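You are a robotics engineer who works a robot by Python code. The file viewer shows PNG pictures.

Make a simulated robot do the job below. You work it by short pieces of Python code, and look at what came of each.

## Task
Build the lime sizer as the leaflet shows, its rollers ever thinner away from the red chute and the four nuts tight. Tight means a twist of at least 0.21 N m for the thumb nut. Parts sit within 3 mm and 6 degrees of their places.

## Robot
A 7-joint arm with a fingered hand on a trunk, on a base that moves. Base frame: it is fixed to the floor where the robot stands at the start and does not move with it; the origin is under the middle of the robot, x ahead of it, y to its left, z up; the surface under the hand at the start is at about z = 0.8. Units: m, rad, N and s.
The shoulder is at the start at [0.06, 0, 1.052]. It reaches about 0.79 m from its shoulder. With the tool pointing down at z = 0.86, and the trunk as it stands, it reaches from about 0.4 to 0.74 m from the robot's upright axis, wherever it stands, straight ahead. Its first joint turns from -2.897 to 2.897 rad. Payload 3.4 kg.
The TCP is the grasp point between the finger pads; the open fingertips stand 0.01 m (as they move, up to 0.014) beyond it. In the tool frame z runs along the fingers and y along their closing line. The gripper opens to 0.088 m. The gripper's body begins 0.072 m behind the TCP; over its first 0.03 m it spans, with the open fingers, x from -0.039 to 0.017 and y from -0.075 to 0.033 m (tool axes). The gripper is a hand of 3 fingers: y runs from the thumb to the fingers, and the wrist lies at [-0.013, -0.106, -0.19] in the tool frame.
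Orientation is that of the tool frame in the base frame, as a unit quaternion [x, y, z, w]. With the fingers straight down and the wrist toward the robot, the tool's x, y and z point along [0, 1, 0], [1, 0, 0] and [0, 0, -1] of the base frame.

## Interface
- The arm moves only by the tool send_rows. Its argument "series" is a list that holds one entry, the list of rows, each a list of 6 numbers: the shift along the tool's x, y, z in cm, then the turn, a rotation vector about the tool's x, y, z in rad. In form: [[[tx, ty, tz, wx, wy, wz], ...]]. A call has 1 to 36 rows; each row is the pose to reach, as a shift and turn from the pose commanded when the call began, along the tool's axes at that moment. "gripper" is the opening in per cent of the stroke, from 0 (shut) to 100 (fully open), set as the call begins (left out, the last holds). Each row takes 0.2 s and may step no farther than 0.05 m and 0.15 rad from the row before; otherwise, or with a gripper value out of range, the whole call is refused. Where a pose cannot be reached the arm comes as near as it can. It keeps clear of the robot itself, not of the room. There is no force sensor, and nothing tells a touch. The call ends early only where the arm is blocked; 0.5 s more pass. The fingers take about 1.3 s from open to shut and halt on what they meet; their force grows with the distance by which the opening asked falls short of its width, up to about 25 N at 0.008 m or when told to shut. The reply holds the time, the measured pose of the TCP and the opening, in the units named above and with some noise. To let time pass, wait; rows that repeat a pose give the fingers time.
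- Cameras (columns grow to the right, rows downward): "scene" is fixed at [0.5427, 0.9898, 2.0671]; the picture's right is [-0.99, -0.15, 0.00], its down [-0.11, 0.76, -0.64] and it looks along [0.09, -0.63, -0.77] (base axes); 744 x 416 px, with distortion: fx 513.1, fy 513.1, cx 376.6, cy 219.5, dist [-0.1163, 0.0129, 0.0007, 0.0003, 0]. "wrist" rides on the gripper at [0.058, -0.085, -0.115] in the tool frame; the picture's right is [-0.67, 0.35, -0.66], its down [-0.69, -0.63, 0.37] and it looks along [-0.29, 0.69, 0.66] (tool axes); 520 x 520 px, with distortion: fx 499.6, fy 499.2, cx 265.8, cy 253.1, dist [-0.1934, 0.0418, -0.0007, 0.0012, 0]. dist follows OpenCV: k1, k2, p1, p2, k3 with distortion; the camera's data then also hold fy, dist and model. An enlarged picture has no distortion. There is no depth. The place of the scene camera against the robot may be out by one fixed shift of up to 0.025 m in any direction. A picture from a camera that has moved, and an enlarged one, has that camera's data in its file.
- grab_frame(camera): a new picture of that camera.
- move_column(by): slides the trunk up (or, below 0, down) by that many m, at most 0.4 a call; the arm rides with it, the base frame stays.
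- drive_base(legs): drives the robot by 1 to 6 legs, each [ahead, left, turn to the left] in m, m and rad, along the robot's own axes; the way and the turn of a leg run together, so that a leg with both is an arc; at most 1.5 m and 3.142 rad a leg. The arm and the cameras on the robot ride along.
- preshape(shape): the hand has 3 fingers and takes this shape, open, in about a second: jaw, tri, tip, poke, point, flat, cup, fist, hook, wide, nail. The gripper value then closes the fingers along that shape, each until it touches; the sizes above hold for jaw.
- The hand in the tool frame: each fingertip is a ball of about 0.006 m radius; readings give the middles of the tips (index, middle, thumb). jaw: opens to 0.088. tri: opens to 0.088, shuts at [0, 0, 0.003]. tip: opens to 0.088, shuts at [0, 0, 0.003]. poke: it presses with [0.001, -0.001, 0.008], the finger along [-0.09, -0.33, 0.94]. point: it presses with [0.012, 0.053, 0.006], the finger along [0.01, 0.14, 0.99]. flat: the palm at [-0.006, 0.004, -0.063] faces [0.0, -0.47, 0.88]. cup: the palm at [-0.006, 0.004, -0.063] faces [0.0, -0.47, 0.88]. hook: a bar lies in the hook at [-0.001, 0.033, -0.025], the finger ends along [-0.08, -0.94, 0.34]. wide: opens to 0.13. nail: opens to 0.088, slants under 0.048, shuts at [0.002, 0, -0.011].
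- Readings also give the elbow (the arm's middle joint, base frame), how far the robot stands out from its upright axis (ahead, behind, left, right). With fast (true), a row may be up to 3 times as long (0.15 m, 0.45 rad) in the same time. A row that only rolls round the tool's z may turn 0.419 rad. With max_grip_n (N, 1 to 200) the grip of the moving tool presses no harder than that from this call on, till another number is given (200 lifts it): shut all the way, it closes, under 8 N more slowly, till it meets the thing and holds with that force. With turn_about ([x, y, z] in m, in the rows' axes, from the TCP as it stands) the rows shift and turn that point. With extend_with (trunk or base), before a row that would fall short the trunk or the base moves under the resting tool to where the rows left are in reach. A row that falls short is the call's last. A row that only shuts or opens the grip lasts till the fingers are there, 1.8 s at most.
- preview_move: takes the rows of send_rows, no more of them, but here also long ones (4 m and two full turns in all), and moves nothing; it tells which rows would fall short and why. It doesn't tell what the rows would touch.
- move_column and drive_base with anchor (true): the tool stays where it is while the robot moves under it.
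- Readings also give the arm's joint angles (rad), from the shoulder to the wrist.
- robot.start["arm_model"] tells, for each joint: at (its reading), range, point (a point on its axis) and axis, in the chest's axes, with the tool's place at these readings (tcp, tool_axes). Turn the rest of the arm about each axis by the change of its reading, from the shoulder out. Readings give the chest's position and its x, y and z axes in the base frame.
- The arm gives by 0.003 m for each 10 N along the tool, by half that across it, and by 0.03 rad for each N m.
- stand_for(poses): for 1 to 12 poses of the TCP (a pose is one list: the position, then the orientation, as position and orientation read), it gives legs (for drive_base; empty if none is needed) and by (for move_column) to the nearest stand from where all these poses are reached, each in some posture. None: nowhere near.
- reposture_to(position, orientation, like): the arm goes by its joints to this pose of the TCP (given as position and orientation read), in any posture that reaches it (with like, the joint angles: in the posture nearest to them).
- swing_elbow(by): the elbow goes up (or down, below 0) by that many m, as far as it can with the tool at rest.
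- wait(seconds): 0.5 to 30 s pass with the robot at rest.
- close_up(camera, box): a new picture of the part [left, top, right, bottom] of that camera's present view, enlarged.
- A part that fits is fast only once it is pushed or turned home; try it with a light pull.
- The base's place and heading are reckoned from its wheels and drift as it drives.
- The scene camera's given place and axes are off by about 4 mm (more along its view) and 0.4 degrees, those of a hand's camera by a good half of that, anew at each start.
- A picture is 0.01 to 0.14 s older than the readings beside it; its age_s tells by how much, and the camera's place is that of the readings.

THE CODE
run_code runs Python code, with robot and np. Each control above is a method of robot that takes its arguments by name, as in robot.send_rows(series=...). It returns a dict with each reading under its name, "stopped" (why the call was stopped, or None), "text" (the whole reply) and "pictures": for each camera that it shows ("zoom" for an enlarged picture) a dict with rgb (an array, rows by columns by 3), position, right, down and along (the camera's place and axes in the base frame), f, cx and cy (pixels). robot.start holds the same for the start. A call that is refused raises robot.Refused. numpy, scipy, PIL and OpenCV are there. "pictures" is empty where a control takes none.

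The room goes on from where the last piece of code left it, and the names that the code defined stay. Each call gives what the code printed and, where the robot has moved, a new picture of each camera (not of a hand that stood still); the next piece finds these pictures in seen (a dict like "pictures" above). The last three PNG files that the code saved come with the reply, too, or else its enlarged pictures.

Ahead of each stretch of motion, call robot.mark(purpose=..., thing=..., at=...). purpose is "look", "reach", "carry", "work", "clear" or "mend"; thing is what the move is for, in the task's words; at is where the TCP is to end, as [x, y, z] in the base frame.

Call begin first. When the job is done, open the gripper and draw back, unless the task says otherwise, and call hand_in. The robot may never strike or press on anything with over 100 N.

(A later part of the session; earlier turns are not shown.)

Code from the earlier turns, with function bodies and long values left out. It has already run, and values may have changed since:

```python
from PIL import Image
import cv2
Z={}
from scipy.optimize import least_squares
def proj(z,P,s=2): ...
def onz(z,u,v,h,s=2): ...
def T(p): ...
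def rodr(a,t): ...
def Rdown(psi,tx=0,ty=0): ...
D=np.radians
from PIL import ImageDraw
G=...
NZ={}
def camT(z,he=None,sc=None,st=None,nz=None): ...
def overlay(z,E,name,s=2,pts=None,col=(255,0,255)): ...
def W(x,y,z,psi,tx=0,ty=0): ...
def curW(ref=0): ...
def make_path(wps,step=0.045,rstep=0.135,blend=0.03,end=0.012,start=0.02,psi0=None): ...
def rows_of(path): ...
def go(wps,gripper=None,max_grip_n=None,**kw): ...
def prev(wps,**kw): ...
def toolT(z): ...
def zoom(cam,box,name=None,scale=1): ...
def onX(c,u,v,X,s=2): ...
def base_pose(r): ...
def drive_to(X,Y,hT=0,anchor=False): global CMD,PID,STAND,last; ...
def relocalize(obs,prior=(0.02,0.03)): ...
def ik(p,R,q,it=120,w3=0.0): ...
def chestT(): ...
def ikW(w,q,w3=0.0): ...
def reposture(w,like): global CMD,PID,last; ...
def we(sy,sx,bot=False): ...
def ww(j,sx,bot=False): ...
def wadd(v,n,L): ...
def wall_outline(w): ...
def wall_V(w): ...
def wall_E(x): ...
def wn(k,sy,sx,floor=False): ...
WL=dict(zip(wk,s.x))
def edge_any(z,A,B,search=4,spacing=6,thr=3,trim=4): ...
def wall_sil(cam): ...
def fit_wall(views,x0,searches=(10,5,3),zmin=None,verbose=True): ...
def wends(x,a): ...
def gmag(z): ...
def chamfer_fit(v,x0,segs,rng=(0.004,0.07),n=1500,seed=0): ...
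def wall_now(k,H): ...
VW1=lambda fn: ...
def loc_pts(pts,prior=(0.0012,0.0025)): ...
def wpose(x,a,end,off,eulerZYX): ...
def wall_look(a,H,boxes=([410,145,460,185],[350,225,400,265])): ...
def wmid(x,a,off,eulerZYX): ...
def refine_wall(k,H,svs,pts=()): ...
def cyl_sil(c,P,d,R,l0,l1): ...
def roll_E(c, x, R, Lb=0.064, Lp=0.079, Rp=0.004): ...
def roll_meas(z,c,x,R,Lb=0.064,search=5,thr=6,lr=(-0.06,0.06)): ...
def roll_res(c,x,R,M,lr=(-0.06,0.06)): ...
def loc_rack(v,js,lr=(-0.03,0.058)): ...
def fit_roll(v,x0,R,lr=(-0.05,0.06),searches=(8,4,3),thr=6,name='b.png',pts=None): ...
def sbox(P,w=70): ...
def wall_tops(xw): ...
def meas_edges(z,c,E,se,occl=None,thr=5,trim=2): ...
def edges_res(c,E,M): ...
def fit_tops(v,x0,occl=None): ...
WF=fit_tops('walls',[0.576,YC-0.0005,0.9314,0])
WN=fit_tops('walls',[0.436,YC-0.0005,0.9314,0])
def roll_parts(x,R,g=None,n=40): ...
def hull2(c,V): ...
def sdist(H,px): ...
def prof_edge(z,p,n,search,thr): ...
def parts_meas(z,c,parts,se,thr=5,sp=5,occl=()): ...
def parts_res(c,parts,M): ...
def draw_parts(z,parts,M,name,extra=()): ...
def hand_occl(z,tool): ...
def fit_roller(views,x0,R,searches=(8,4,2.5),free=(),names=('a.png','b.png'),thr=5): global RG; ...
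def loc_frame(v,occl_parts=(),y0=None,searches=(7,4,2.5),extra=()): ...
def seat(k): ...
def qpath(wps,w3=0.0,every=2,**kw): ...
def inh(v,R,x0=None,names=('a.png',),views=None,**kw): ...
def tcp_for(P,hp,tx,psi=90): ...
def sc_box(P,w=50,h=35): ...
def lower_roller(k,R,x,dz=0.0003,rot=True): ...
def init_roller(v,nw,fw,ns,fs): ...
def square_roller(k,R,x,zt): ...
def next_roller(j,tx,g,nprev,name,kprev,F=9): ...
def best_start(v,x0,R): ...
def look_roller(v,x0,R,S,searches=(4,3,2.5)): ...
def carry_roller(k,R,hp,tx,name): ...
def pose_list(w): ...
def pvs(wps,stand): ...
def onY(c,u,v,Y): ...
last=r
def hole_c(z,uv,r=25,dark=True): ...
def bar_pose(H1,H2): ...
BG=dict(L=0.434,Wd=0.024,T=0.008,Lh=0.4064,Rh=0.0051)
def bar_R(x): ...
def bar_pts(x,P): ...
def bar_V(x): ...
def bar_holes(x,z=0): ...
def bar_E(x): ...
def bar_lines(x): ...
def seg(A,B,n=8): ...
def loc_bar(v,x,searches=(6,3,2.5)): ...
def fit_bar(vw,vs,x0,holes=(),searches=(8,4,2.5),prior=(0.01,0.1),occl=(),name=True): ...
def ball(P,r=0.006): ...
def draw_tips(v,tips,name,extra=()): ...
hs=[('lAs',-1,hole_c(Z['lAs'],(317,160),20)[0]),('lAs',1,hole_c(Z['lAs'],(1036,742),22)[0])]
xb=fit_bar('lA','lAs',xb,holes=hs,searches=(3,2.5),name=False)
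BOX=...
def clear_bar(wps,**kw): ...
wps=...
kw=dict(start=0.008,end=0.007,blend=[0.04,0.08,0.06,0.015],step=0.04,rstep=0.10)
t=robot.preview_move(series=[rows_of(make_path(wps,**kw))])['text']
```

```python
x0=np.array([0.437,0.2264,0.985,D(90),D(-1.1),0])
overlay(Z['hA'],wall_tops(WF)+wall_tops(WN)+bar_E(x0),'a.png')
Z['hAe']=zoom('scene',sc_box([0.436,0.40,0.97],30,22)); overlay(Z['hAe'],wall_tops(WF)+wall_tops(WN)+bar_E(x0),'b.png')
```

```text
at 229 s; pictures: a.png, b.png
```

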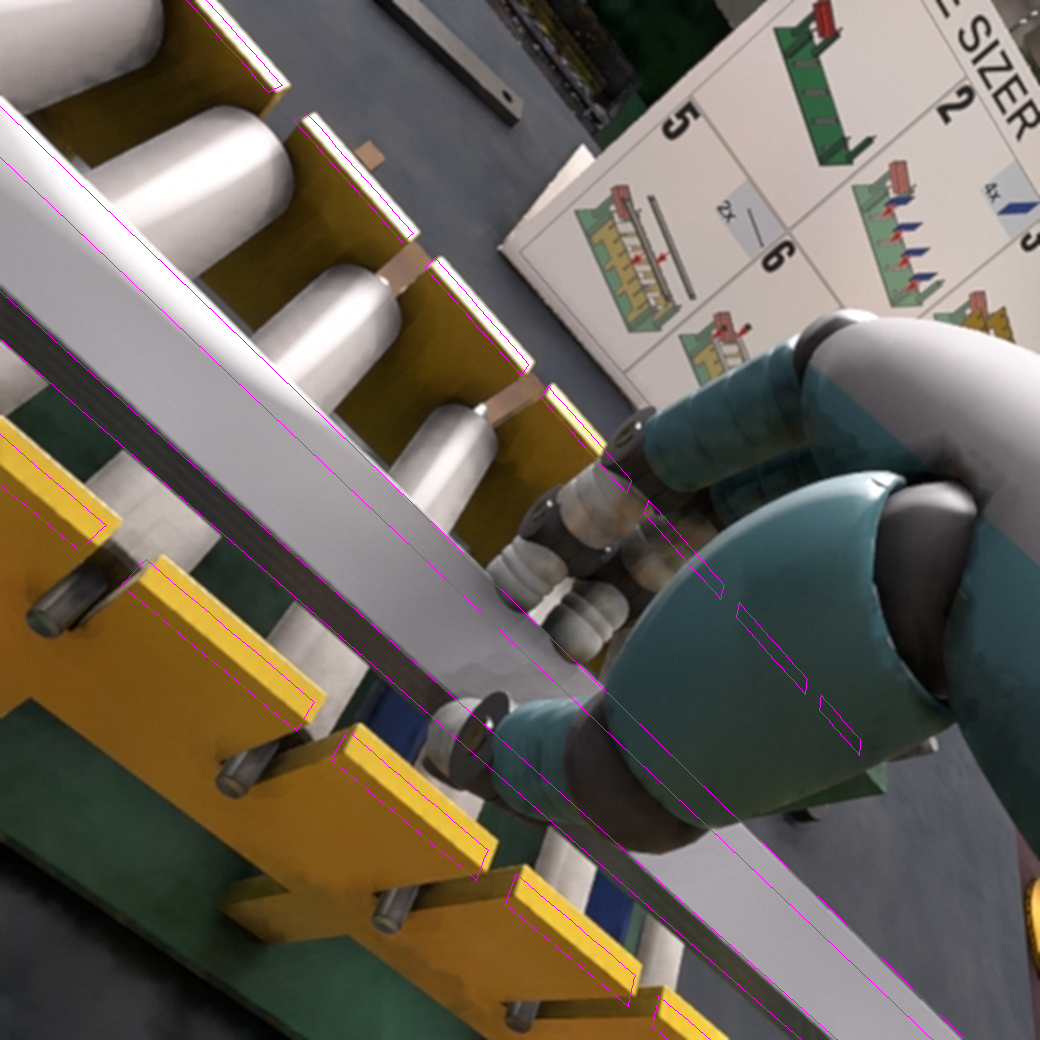

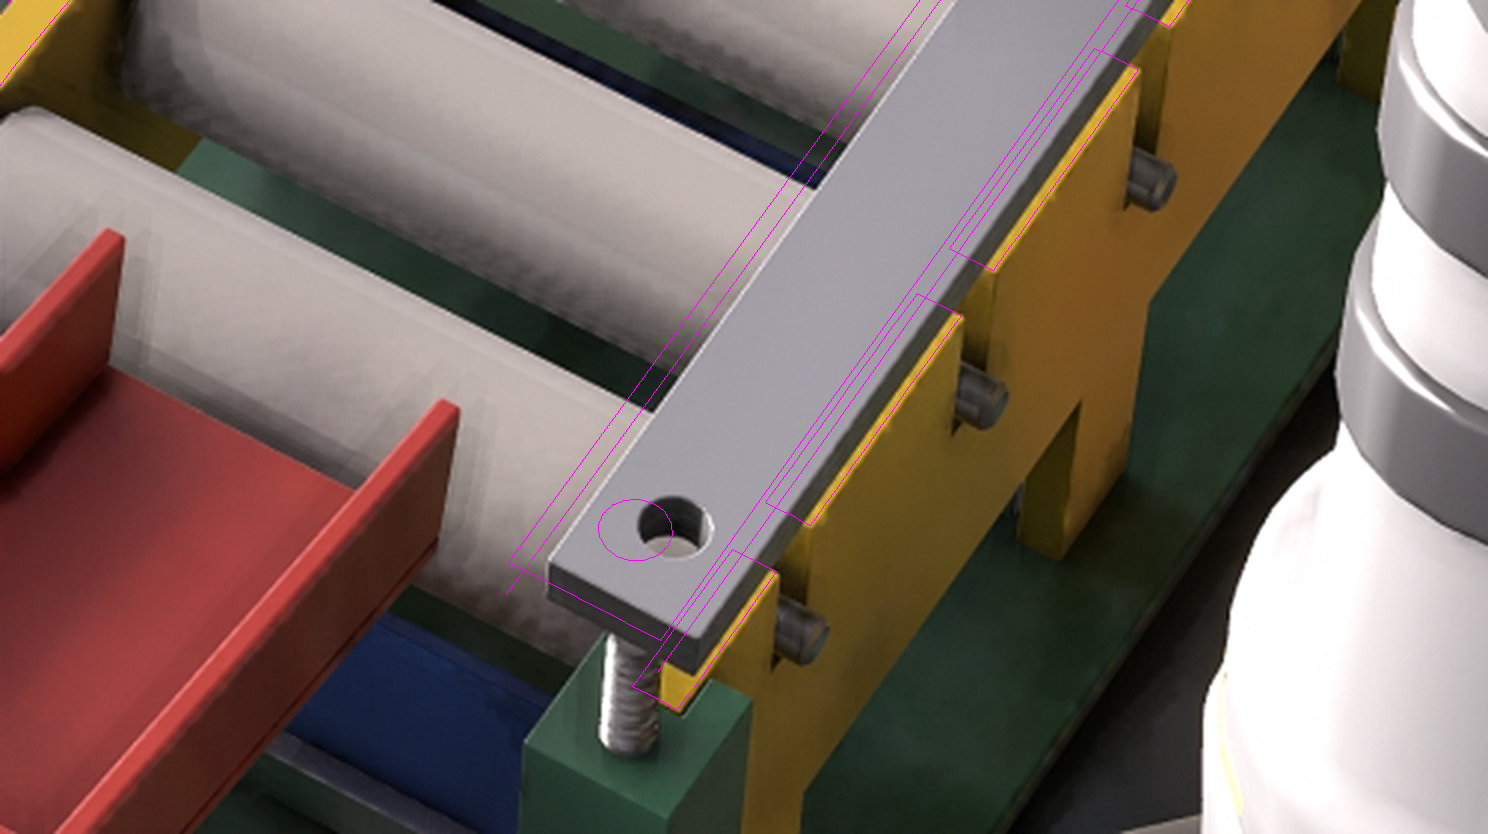

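```python
def ncorner(xw,k,sy,sx):
    return rodr(np.array([0,0,1.]),xw[3])@np.array([sx*WL['T']/2,(4-k)*WL['pitch']+sy*WL['nw']/2,0])+xw[:3]
pts=[('hA',ncorner(WN,3,1,1),(122,520)),('hA',ncorner(WN,3,-1,1),(163,555)),('hA',ncorner(WN,4,1,1),(326,696)),('hA',ncorner(WN,4,-1,1),(360,723)),('hA',ncorner(WN,5,1,1),(498,842)),('hA',ncorner(WN,5,-1,1),(526,865)),('hA',ncorner(WN,6,1,1),(642,967)),('hA',ncorner(WF,2,1,1),(290,86)),('hA',ncorner(WF,2,-1,1),(314,112)),('hA',ncorner(WF,3,1,1),(419,231)),('hA',ncorner(WF,4,1,1),(535,363))]
relocalize([(v,P,np.array(uv,float)) for v,P,uv in pts],prior=(0.004,0.003))
def bar_seg_V(x):
    return [bar_pts(x,np.array([[a,b*0.014,c] for a in(-0.2,0.1) for b in(1,-1) for c in(0.001,-0.009)]))]
x0[0]-=0.003
loc_frame('hA',bar_seg_V(x0),y0=NZ[Z['hA']['pid']],searches=(4,3,2.5))
def fit_bar2(vw,x0,holes,sv=(),searches=(6,3,2.5),names=('a.png','b.png'),srange=(0.05,0.21)):
    z=Z[vw]; c=camT(z); x0=np.array(x0,float); x=x0.copy()
    def Ef(y):
        V=bar_V(y); return [s for e in bar_lines(y) for s in seg(*e)]
    def Es(y): return [tuple(bar_pts(y,np.array([[srange[0],b*BG['Wd']/2,0],[srange[1],b*BG['Wd']/2,0]]))) for b in(1,-1)]
    for se in searches:
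        M=meas_edges(z,c,Ef(x),se,thr=6); MS={v:meas_edges(Z[v],camT(Z[v]),Es(x),se,thr=6) for v in sv} if se<5 else {}
        def f(y):
            H=bar_holes(y); return np.concatenate([edges_res(c,Ef(y),M)]+[edges_res(camT(Z[v]),Es(y),m)*min(1,2500/Z[v]['f']) for v,m in MS.items()]+[(proj(camT(Z[v]),H[0 if s>0 else 1])[0]-uv)/(0.5*Z[v]['f']/2000) for v,s,uv in holes]+[(y-x0)/np.r_[[0.01]*3,[0.1]*2,0.03]])
        s=least_squares(f,x,x_scale=1e-3,loss='cauchy' if se<5 else 'soft_l1'); x=s.x
    p,R=toolT(z); cov=np.linalg.inv(s.jac.T@s.jac)
    print('bar',x[:3],np.degrees(x[3:]).round(2),'rms',np.sqrt(np.mean(s.fun**2)).round(2),len(s.fun),'sd',np.sqrt(np.diag(cov)),'in hand',R.T@(x[:3]-p),R.T@bar_R(x)[:,0])
    print('holes (underside)',bar_holes(x,-0.008))
    overlay(z,bar_E(x)+wall_tops(WF)+wall_tops(WN),names[0],pts=[(p+0.5)*2-0.5 for i,px in M for p in px])
    for v,nm in zip(sv,names[1:]): overlay(Z[v],bar_E(x),nm)
    return x
def hole_any(z,uv,r):
    """hole outline by strongest edge near radius r (2x px), any sign"""
    p=(np.array(uv,float)+0.5)/2-0.5; ax=np.array(r)/2; pts=[]
    for a in np.linspace(0,2*np.pi,40,endpoint=False):
        q=p+ax*[np.cos(a),np.sin(a)]; n=np.array([np.cos(a),np.sin(a)])/ax; n/=np.linalg.norm(n); e=prof_edge(z,q,n,2.5,4)
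        if e is not None: pts.append(e)
    e=cv2.fitEllipse(np.array(pts,np.float32)); return (np.array(e[0])+0.5)*2-0.5
u=hole_any(Z['hAe'],(675,527),(37,31)); print(u)
xb=fit_bar2('hA',x0,[('hAe',1,u)],sv=('hAe',),srange=(0.09,0.21)); print(G)
```

```text
stand [0.0013 0.0117 0.017 ] -> [-0.0014  0.013   0.0155] nz [-0.0001  0.0001 -0.0004  0.0002 -0.0004 -0.0006] res [ 0.1  0.5 -1.4 -0.7  0.8 -0.3 -0.4  0.8 -0.3 -0.  -0.6  0.6  0.5 -1.1  0.3 -0.8  0.7  0.9  0.8  1.1 -0.6 -1.1]
nz [-0.0005  0.0002 -0.     -0.0023  0.     -0.0019] rms 0.56 275 tool [0.4348 0.2266 0.9836] [-0.58 -3.12 -1.88] tool-cmd [0.001  0.0009 0.0006]
[673.9522 526.5827]
bar [0.4311 0.2268 0.9886] [89.99 -0.45  0.96] rms 0.32 323 sd [0.0005 0.0003 0.0006 0.0031 0.0036 0.0074] in hand [-0.0001 -0.0034 -0.0052] [ 0.9996 -0.0095 -0.0256]
holes (underside) [[0.431  0.4299 0.979 ]
 [0.4309 0.0235 0.9822]]
{'Y4': 0.0647, 'p1': np.float64(0.10792948235428049), 'p2': np.float64(0.21582202804028552), 'p3': np.float64(0.3233669807057596), 'zs': np.float64(0.8240830812201995), 'Lo': np.float64(0.06382436637304731), 'Wo': np.float64(0.007713046408607653), 'Li': np.float64(0.06066550912885255), 'Wi': np.float64(0.0031803216927462226), 'Xs': np.float64(0.0699931059724848), 'Ys0': np.float64(0.023554585807261965), 'Ys1': np.float64(0.42934487869554355), 'zst': np.float64(0.9559891775278843), 'zp': np.float64(0.9319819112662462), 'dAx': np.float64(0.5269092028644929), 'dAy': np.float64(0.7354272133054597), 'dAz': np.float64(0.8080330085043991), 'dBx': np.float64(0.5241993354481336), 'dBy': np.float64(0.6183419541982174), 'dBz': np.float64(0.8156340386202927), 'dCx': np.float64(0.5270225887127675), 'dCy': np.float64(0.7341578907428277), 'dCz': np.float64(0.8549972676504115), 'dDx': np.float64(0.5256575657627575),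 'dDy': np.float64(0.6164579579261439), 'dDz': np.float64(0.8550499343194959), 'n1x': np.float64(0.7501480336799928), 'n1y': np.float64(0.6227766652048231), 'n1z': np.float64(0.8208819515272511), 'h1x': np.float64(0.8102733029381444), 'h1y': np.float64(0.6902739545934868), 'h1z': np.float64(0.8124450292406405), 'pcx': np.float64(0.5948421335636944), 'pcy': np.float64(0.5270121984741327), 'pcz': np.float64(0.8127953687059295), 'pw': np.float64(0.011644081464283758), 'Yf0': np.float64(0.03825411026967648), 'Yf1': np.float64(0.4145451931857995), 'pd': np.float64(0.023371203356975463), 'gw': np.float64(0.004999297551746665), 'gd': np.float64(0.007904970179390779), 'zb': np.float64(0.8130074884931254), 'chbx': np.float64(0.47606402350000204), 'chby': np.float64(0.4141412381434839), 'chbz': np.float64(0.9297281125304245), 'chtx': np.float64(0.4783407972713003), 'chty': np.float64(0.4097406735934097), 'chtz': np.float64(0.9574500289651905), 'h2x': np.float64(0.9403339066688997), 'h2y': np.float64(0.3061130481389146), 'h2z': np.float64(0.8146499634604549)}
at 229 s; pictures: a.png, b.png
```

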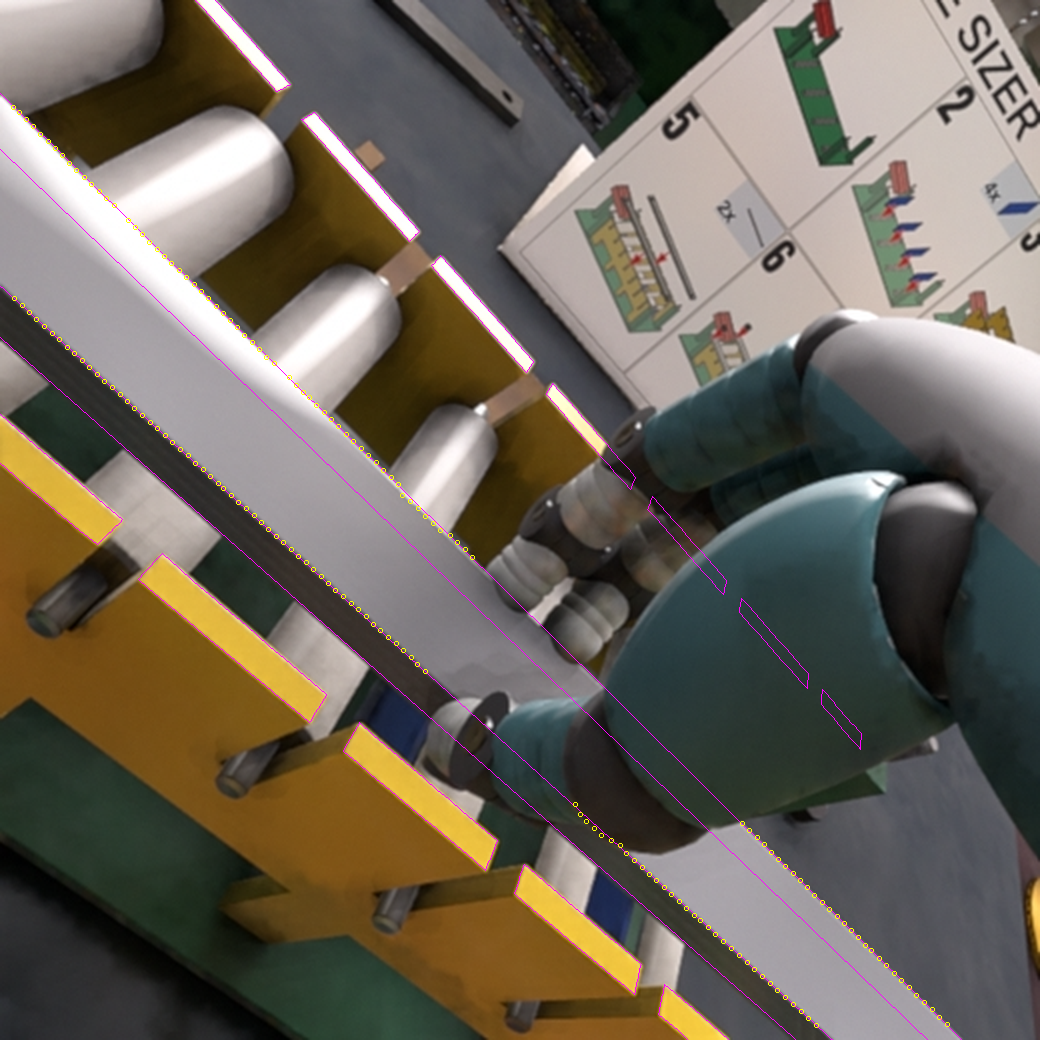

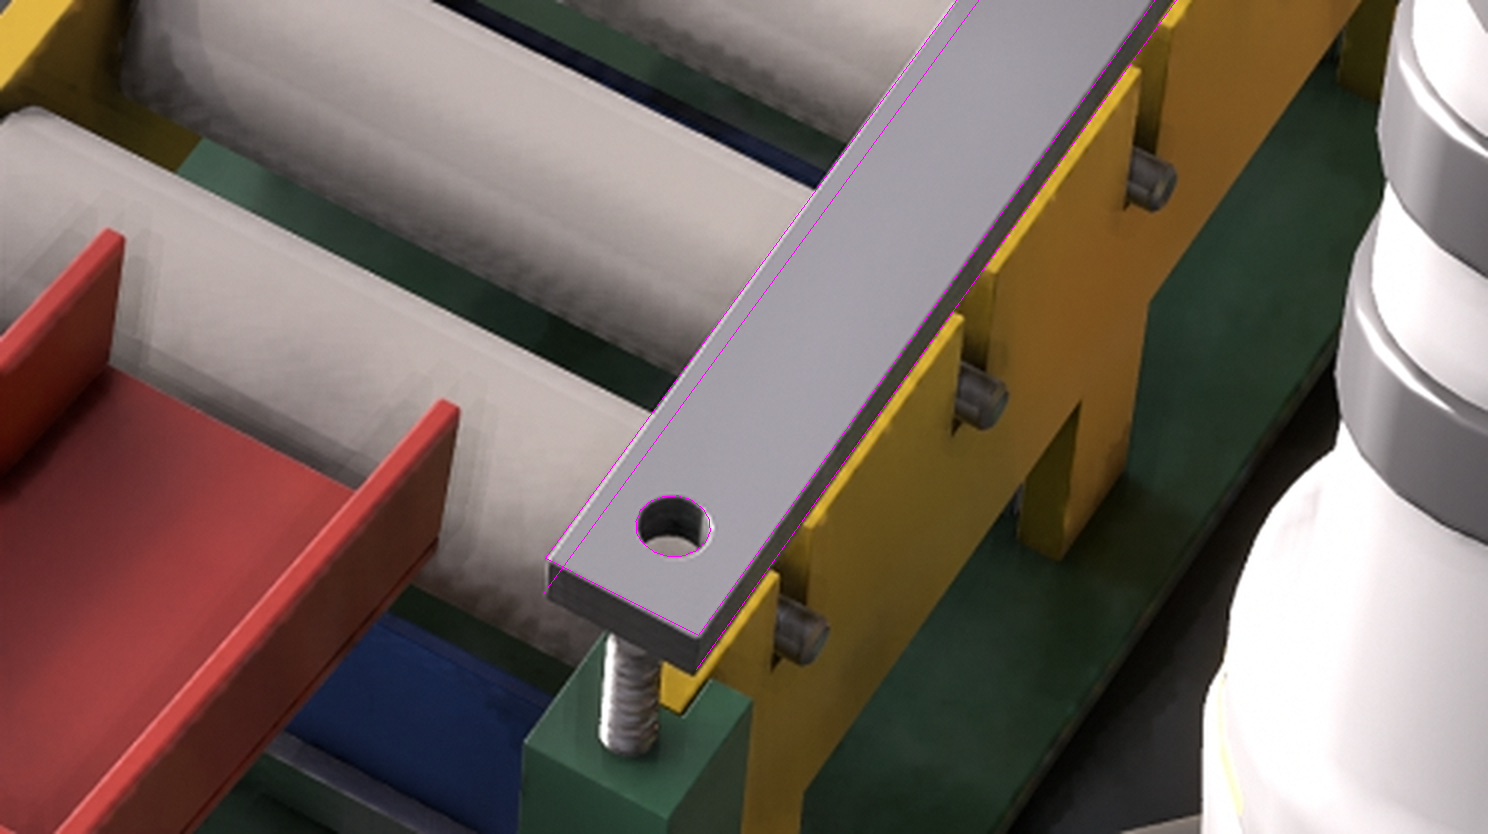

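```python
Z['hAm']=zoom('scene',sc_box([0.436,0.28,0.98],30,22))
p,R=toolT(Z['hA']); xin=np.r_[p+R@[-0.0004,-0.0008,-0.0017],0,0,0]; d=R@[0.9999,-0.007,-0.0113]; xin[3]=np.arctan2(d[1],d[0]); xin[4]=np.arcsin(d[2]); print(xin,np.degrees(xin[3:]))
def overlay2(z,Es,name,cols=((255,0,255),(0,255,255)),tips=None):
    c=camT(z); im=Image.fromarray(z['rgb']); im=im.resize((im.width*2,im.height*2),Image.LANCZOS); d=ImageDraw.Draw(im)
    for E,col in zip(Es,cols):
        for e in E:
            P=np.linspace(e[0],e[1],12)
            if ((P-c['position'])@c['along']).min()>0.02: d.line([tuple(x) for x in proj(c,P)],fill=col)
    if tips is not None:
        for P in tips:
            uv=proj(c,P)[0]; rr=0.0056*c['f']*2/((P-c['position'])@c['along']); d.ellipse([uv[0]-rr,uv[1]-rr,uv[0]+rr,uv[1]+rr],outline=(0,255,0))
    im.save(name)
tips=[p+R@(np.array(t)+[0.0003,-0.0005,-0.0025]) for t in last['fingertips']]
overlay2(Z['hAm'],[bar_E(xb)[:4],bar_E(xin)[:4]],'b.png',tips=tips); overlay2(Z['hA'],[bar_E(xb)[:6],bar_E(xin)[:6]],'a.png',tips=tips)
```

```text
[ 0.4339  0.2263  0.9852  1.5674 -0.0219  0.    ] [89.8034 -1.2576  0.    ]
at 229 s; pictures: b.png, a.png
```

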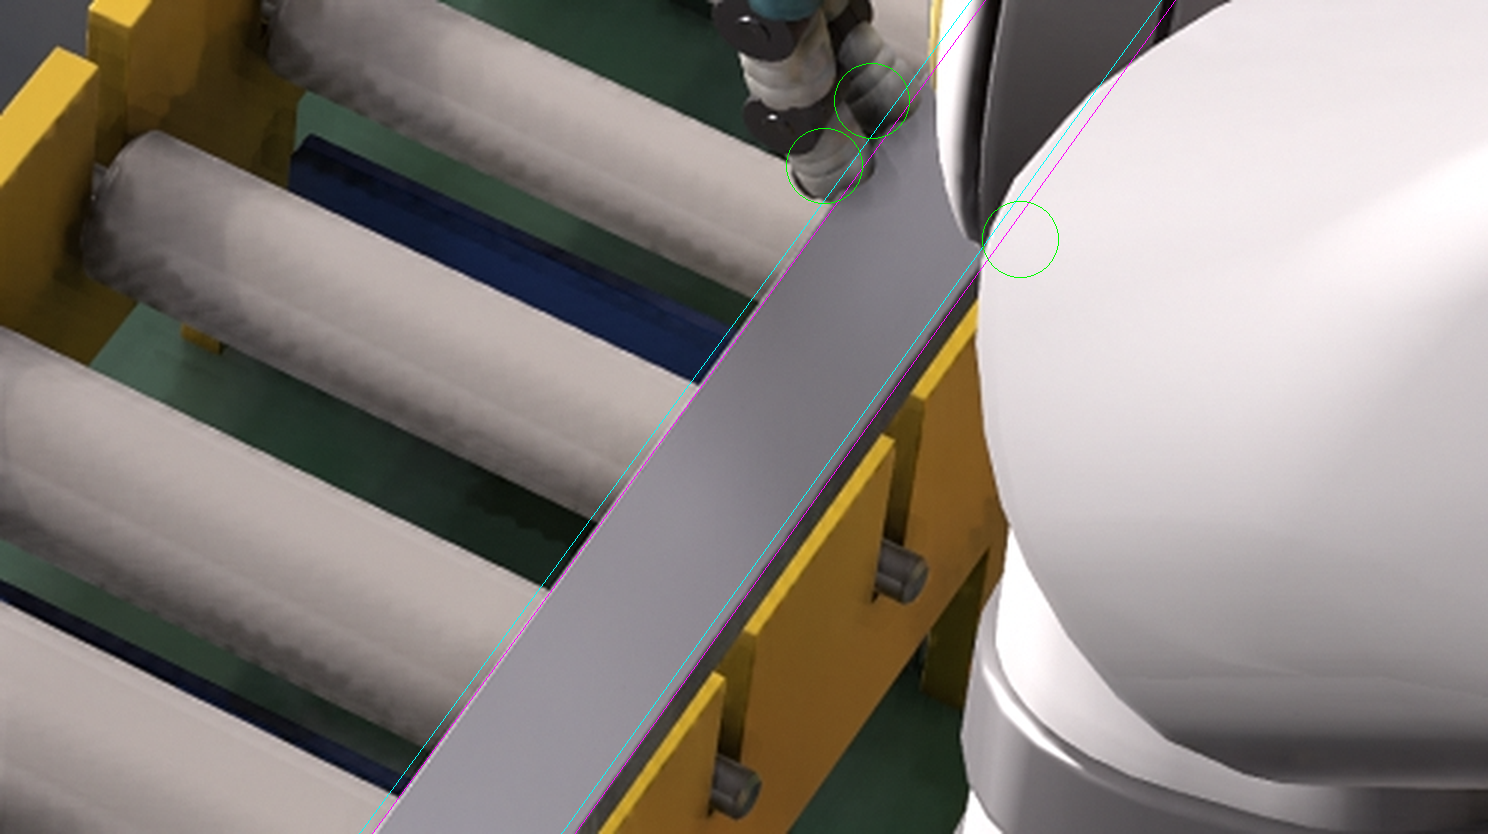

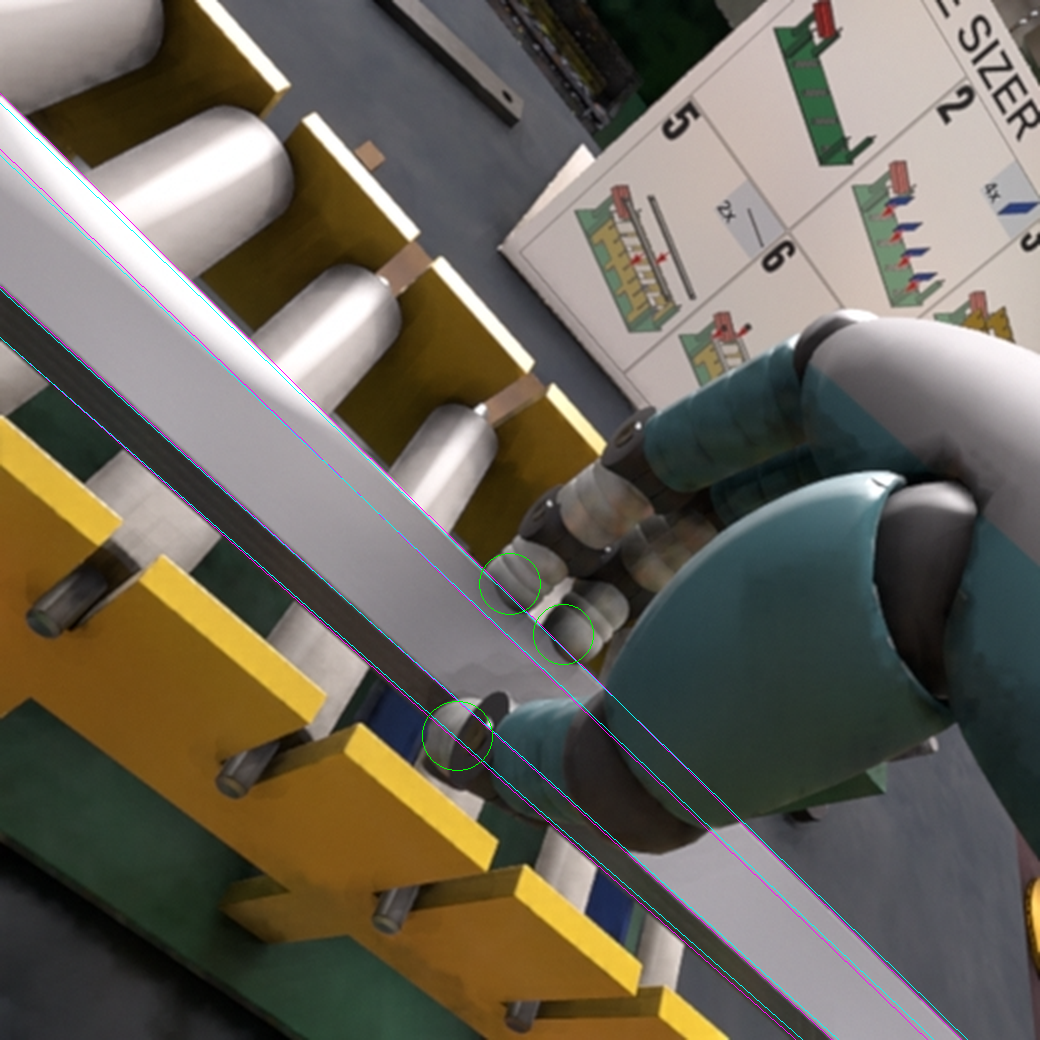

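```python
Z['hA2']=zoom('wrist',[0,0,520,520]); print(np.abs(Z['hA2']['rgb'].astype(int)-Z['hA']['rgb']).mean(),Z['hA2']['position'],Z['hA']['position'],{k:v for k,v in Z['hA2'].items() if k not in('rgb','sm')})
loc_frame('hA2',bar_seg_V(xb),y0=NZ[Z['hA']['pid']],searches=(4,3,2.5))
def wall_low(xw):
    w=WL; t=-w['T']/2; R=rodr(np.array([0,0,1.]),xw[3]); f=lambda y,z: R@np.array([t,y,z])+xw[:3]; E=[]
    for a,b in((1,2),(3,4),(5,6)): E.append((f(w['w%d'%a],-w['hw']),f(w['w%d'%b],-w['hw'])))
    for a,b in((2,3),(4,5)): E.append((f(w['w%d'%a],-w['H']),f(w['w%d'%b],-w['H'])))
    for j in range(1,7): E.append((f(w['w%d'%j],-w['hw']),f(w['w%d'%j],-w['H'])))
    return E
Ex=wall_low(WN)
for k in range(1,8):
    Ex+=roll_E(camT(Z['hA2']),np.r_[seat(k),0,0],0.019-0.002*(k-1),0.065,0.08)[:2]
overlay(Z['hA2'],Ex+wall_tops(WN)+wall_tops(WF),'a.png')
print(fit_tops('hAe',WN),fit_tops('hAm',WN),fit_tops('hAm',WF),WN,WF)
```

```text
2.8163695759368834 [0.4298 0.1117 1.0919] [0.4298 0.1117 1.0919] {'position': array([0.4298, 0.1117, 1.0919]), 'right': array([-0.0017, -0.7211,  0.6929]), 'down': array([-0.8517, -0.3621, -0.3789]), 'along': array([ 0.524 , -0.5907, -0.6135]), 'f': 440.0, 'cx': 267.5, 'cy': 251.5, 'age_s': 0.037, 'cam': 'wrist', 'stand': 3, 'pid': 94}
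nz [-0.0005  0.0003 -0.     -0.0027  0.0001 -0.0021] rms 0.56 275 tool [0.4348 0.2267 0.9836] [-0.6  -3.12 -1.91] tool-cmd [0.001  0.001  0.0006]
[0.4355 0.2272 0.9315 0.0002] rms 0.7837300290514433 91
[0.4355 0.2271 0.9314 0.0009] rms 0.8180292208773141 73
[ 0.5763  0.2269  0.9314 -0.0017] rms 0.6797458893843387 34
[0.4355 0.2272 0.9315 0.0002] [0.4355 0.2271 0.9314 0.0009] [ 0.5763  0.2269  0.9314 -0.0017] [0.4359 0.227  0.9315 0.0004] [ 0.5768  0.2268  0.9314 -0.0019]
at 229 s; pictures: a.png
```

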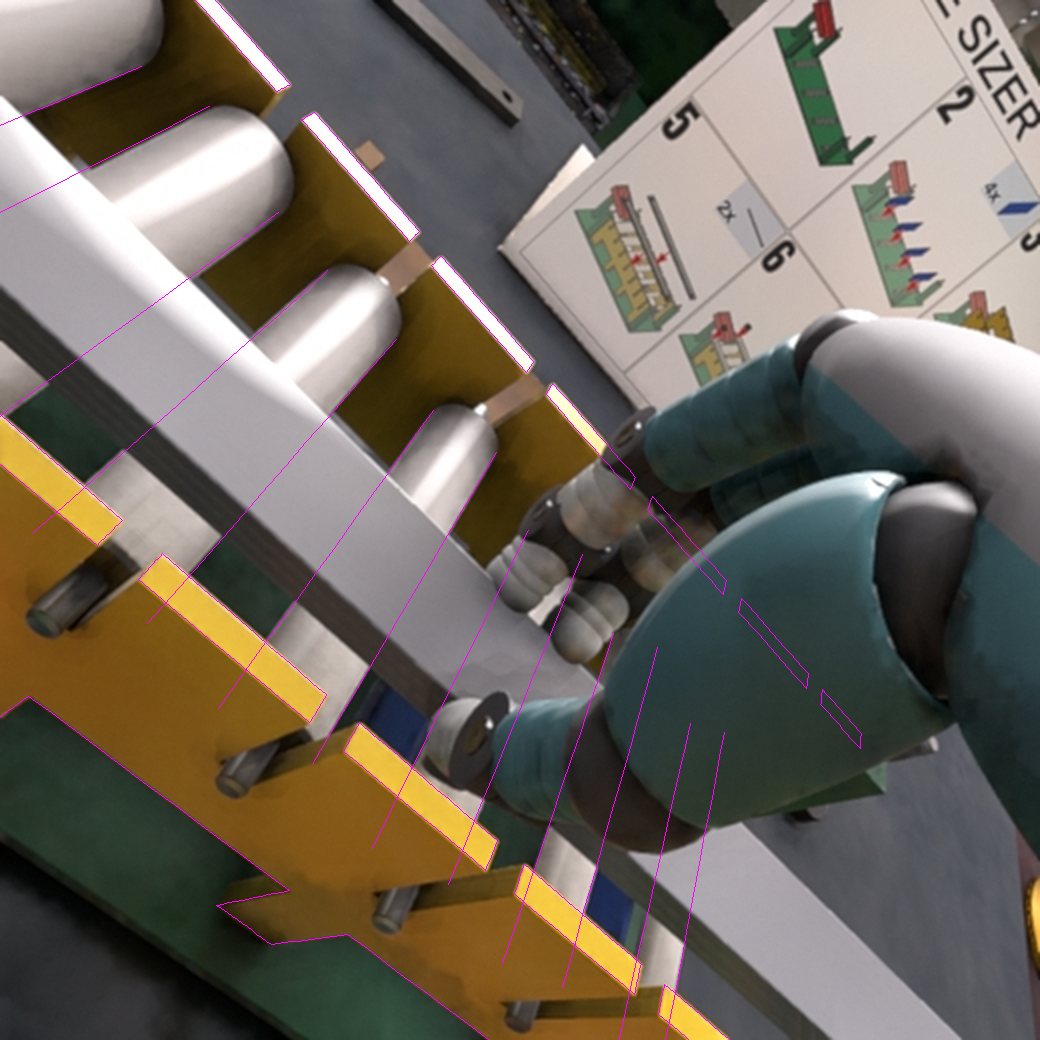

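```python
c0=curW(0); print(c0[:3],np.degrees(c0[3:]))
w1=c0+[0.0045,0,-0.012,D(0.08),0,D(-0.7)]; w2=w1+[0,0,-0.0125,0,0,0]
go([w1,w2],start=0.006,end=0.003,step=0.007,blend=0.003); print(last['fingertips'])
def look_bar(v,x0,Xw,srange=(0.03,0.21),hole=True):
    Z[v]=zoom('wrist',[0,0,520,520]); Z[v+'e']=zoom('scene',sc_box([Xw,0.41,0.955],25,18)); Z[v+'m']=zoom('scene',sc_box([Xw,0.29,0.96],30,22))
    loc_frame(v,bar_seg_V(x0),searches=(6,3,2.5),extra=wall_low(WN) if Xw<0.5 else ())
    overlay(Z[v],bar_E(x0)+wall_tops(WF)+wall_tops(WN),'a.png'); overlay(Z[v+'e'],bar_E(x0),'b.png')
x1=xb+[0.0045,0,-0.0245,D(0.08),D(-0.7),0]
look_bar('iA',x1,0.436)
```

```text
[0.4338 0.2257 0.983 ] [-0.4868 -3.     -1.8   ]
5 rows
t 230.7 stopped None meas [0.439  0.2263 0.962 ] [-0.65 -3.09 -2.62] cmd [0.4383 0.2257 0.9585] [-0.41 -3.   -2.5 ] gap 0.0179 q [0.757, 0.169, -0.658, 2.236, 1.077, 0.923, -2.15] trunk 0.025
[[0.0049, 0.0151, 0.0029], [-0.0096, 0.0151, 0.0026], [-0.0007, -0.0166, 0.0019]]
cam in tool [ 0.0593 -0.0876 -0.1141] [0.0023 0.0006 0.0003]
nz [ 0.0012 -0.0005  0.0016 -0.0009  0.0007 -0.0001] rms 0.44 256 tool [0.4391 0.2268 0.9627] [-0.59 -3.16 -2.64] tool-cmd [0.0008 0.0011 0.0042]
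at 231 s; pictures: scene, wrist, a.png, b.png
```

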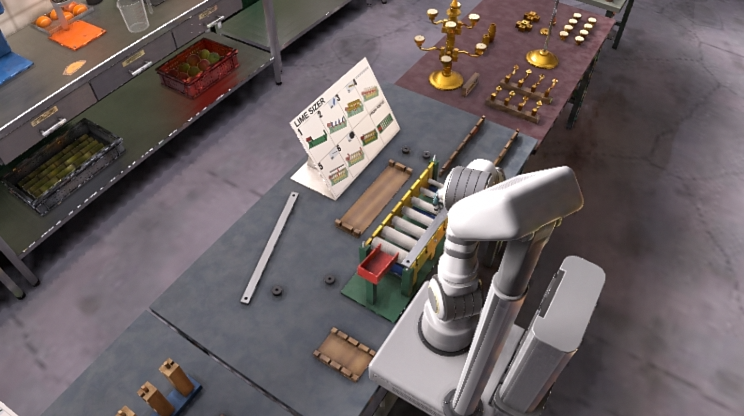

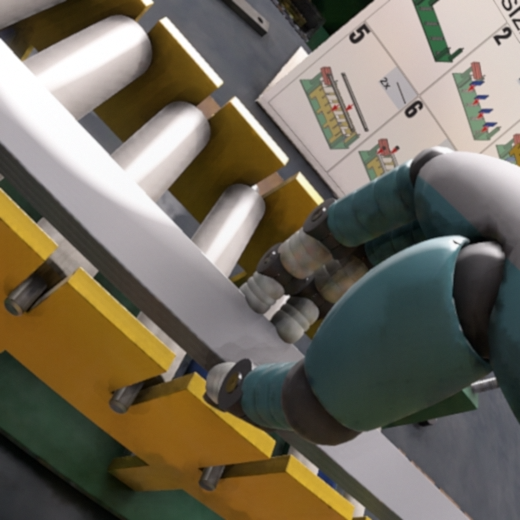

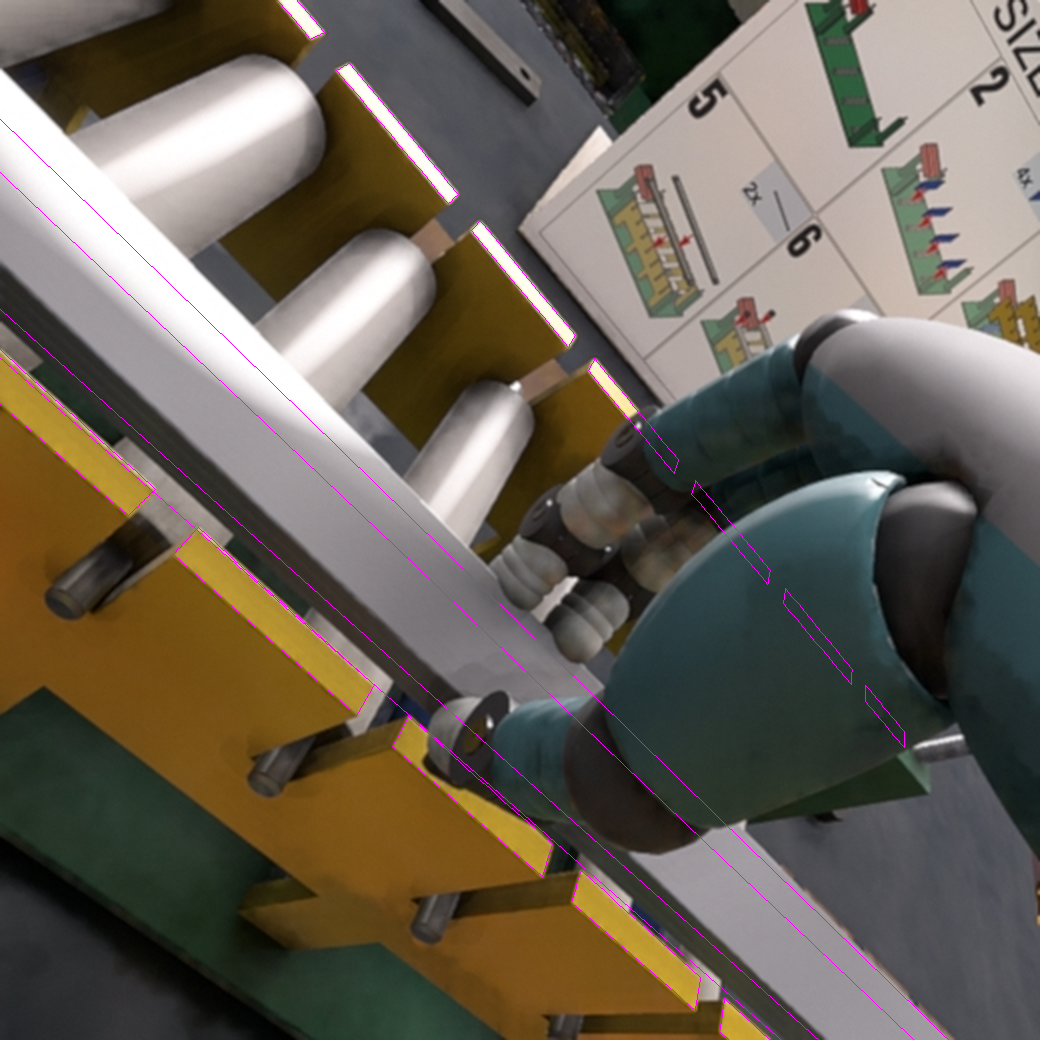

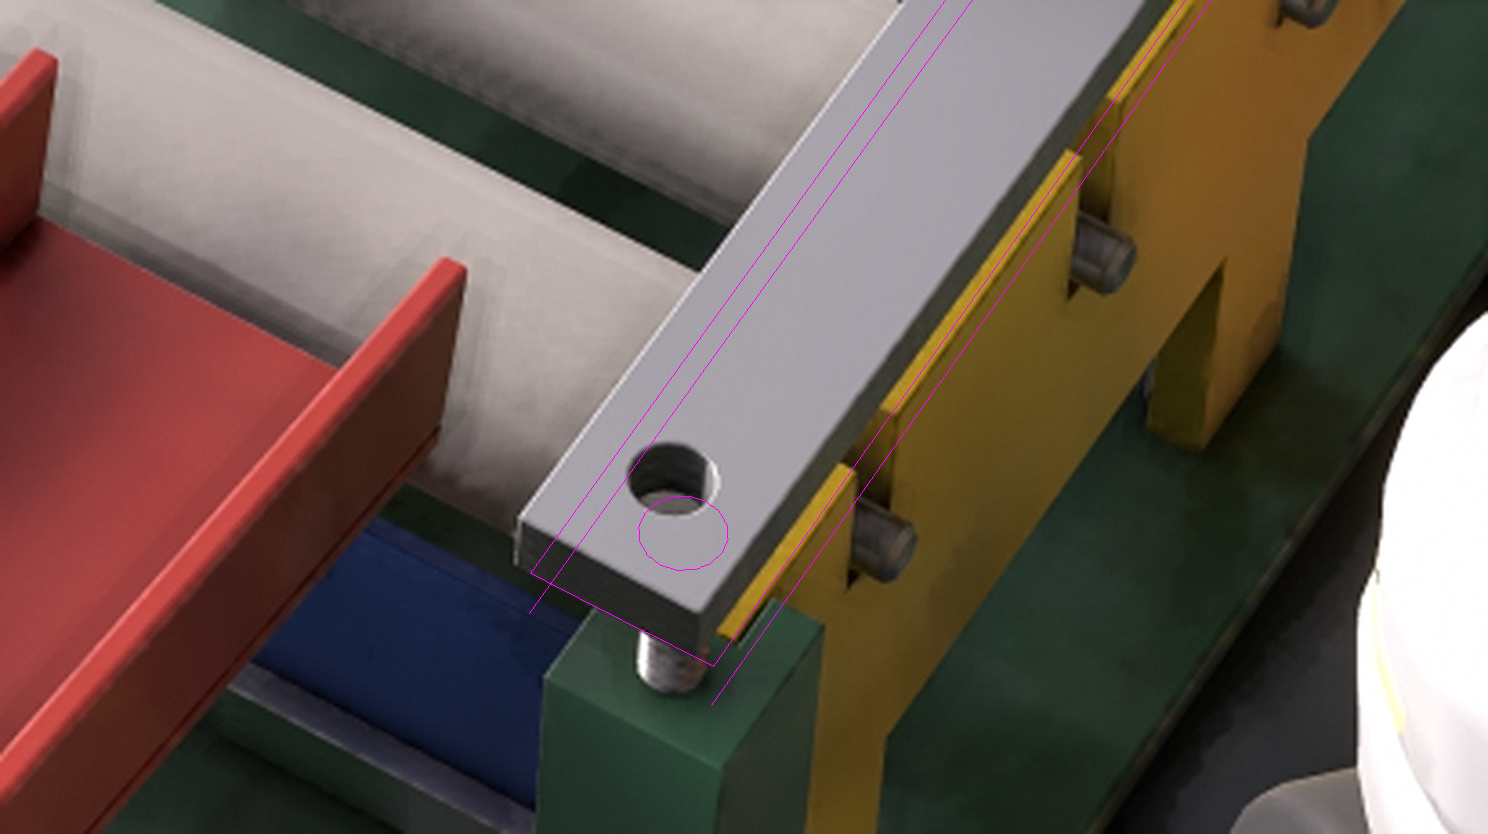

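```python
u=hole_any(Z['iAe'],(673,479),(45,37)); ce=camT(Z['iAe']); H=onz(ce,*u,0.964); print(u,H)
print('stud in this view',onz(ce,671,662,0.932))
def fit_flat(vw,x0,holes,sv,ztop,zs=0.0003,searches=(6,3,2.5),srange={}):
    z=Z[vw]; c=camT(z); x0=np.array(x0,float); x=x0.copy()
    def Ef(y): return [s for e in bar_lines(y) for s in seg(*e)]
    def Es(y,v): a,b_=srange[v]; return [tuple(bar_pts(y,np.array([[a,b*BG['Wd']/2,0],[b_,b*BG['Wd']/2,0]]))) for b in(1,-1)]
    for se in searches:
        M=meas_edges(z,c,Ef(x),se,thr=6); MS={v:meas_edges(Z[v],camT(Z[v]),Es(x,v),se,thr=6) for v in sv}
        def f(y):
            H=bar_holes(y); return np.concatenate([edges_res(c,Ef(y),M)*0.5]+[edges_res(camT(Z[v]),Es(y,v),m)*min(1,2500/Z[v]['f']) for v,m in MS.items()]+[(proj(camT(Z[v]),H[0 if s>0 else 1])[0]-uv)/(0.5*Z[v]['f']/2000) for v,s,uv in holes]+[(H[:,2]-ztop)/zs,(y-x0)/np.r_[[0.01]*3,[0.1]*2,0.03]])
        s=least_squares(f,x,x_scale=1e-3,loss='soft_l1'); x=s.x
    p,R=toolT(z); print('bar',x[:3],np.degrees(x[3:]).round(2),'rms',np.sqrt(np.mean(s.fun**2)).round(2),'in hand',R.T@(x[:3]-p),R.T@bar_R(x)[:,0]); print(bar_holes(x))
    return x
x0=np.array([0.4385,H[1]-0.2032,0.964,D(90),0,0])
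xb=fit_flat('iA',x0,[('iAe',1,u)],('iAe','iAm'),0.964,srange={'iAe':(0.12,0.21),'iAm':(0.01,0.11)})
overlay(Z['iA'],bar_E(xb),'a.png'); overlay(Z['iAm'],bar_E(xb),'c.png')
def stud_E(X,Y,c):
    a=np.linspace(0,2*np.pi,17); E=cyl_sil(c,np.array([X,Y,0.932]),np.array([0,0,1.]),0.004,0,0.022)
    for r,z_ in((0.004,0.932),(0.0032,0.956)):
        Q=np.c_[X+r*np.cos(a),Y+r*np.sin(a),z_+0*a]; E+=list(zip(Q[:-1],Q[1:]))
    return E
overlay2(Z['iAe'],[bar_E(xb),stud_E(0.436,0.4293,ce)],'b.png')
```

```text
[671.8329 478.7838] [0.439  0.4266 0.964 ]
stud in this view [0.4362 0.4288 0.932 ]
bar [0.438  0.2249 0.9656] [89.93  0.2  -0.19] rms 0.45 in hand [-0.002  -0.0009 -0.0028] [ 0.9987 -0.0075 -0.05  ]
[[0.4383 0.4281 0.9663]
 [0.4377 0.0217 0.9649]]
at 231 s; pictures: a.png, c.png, b.png
```

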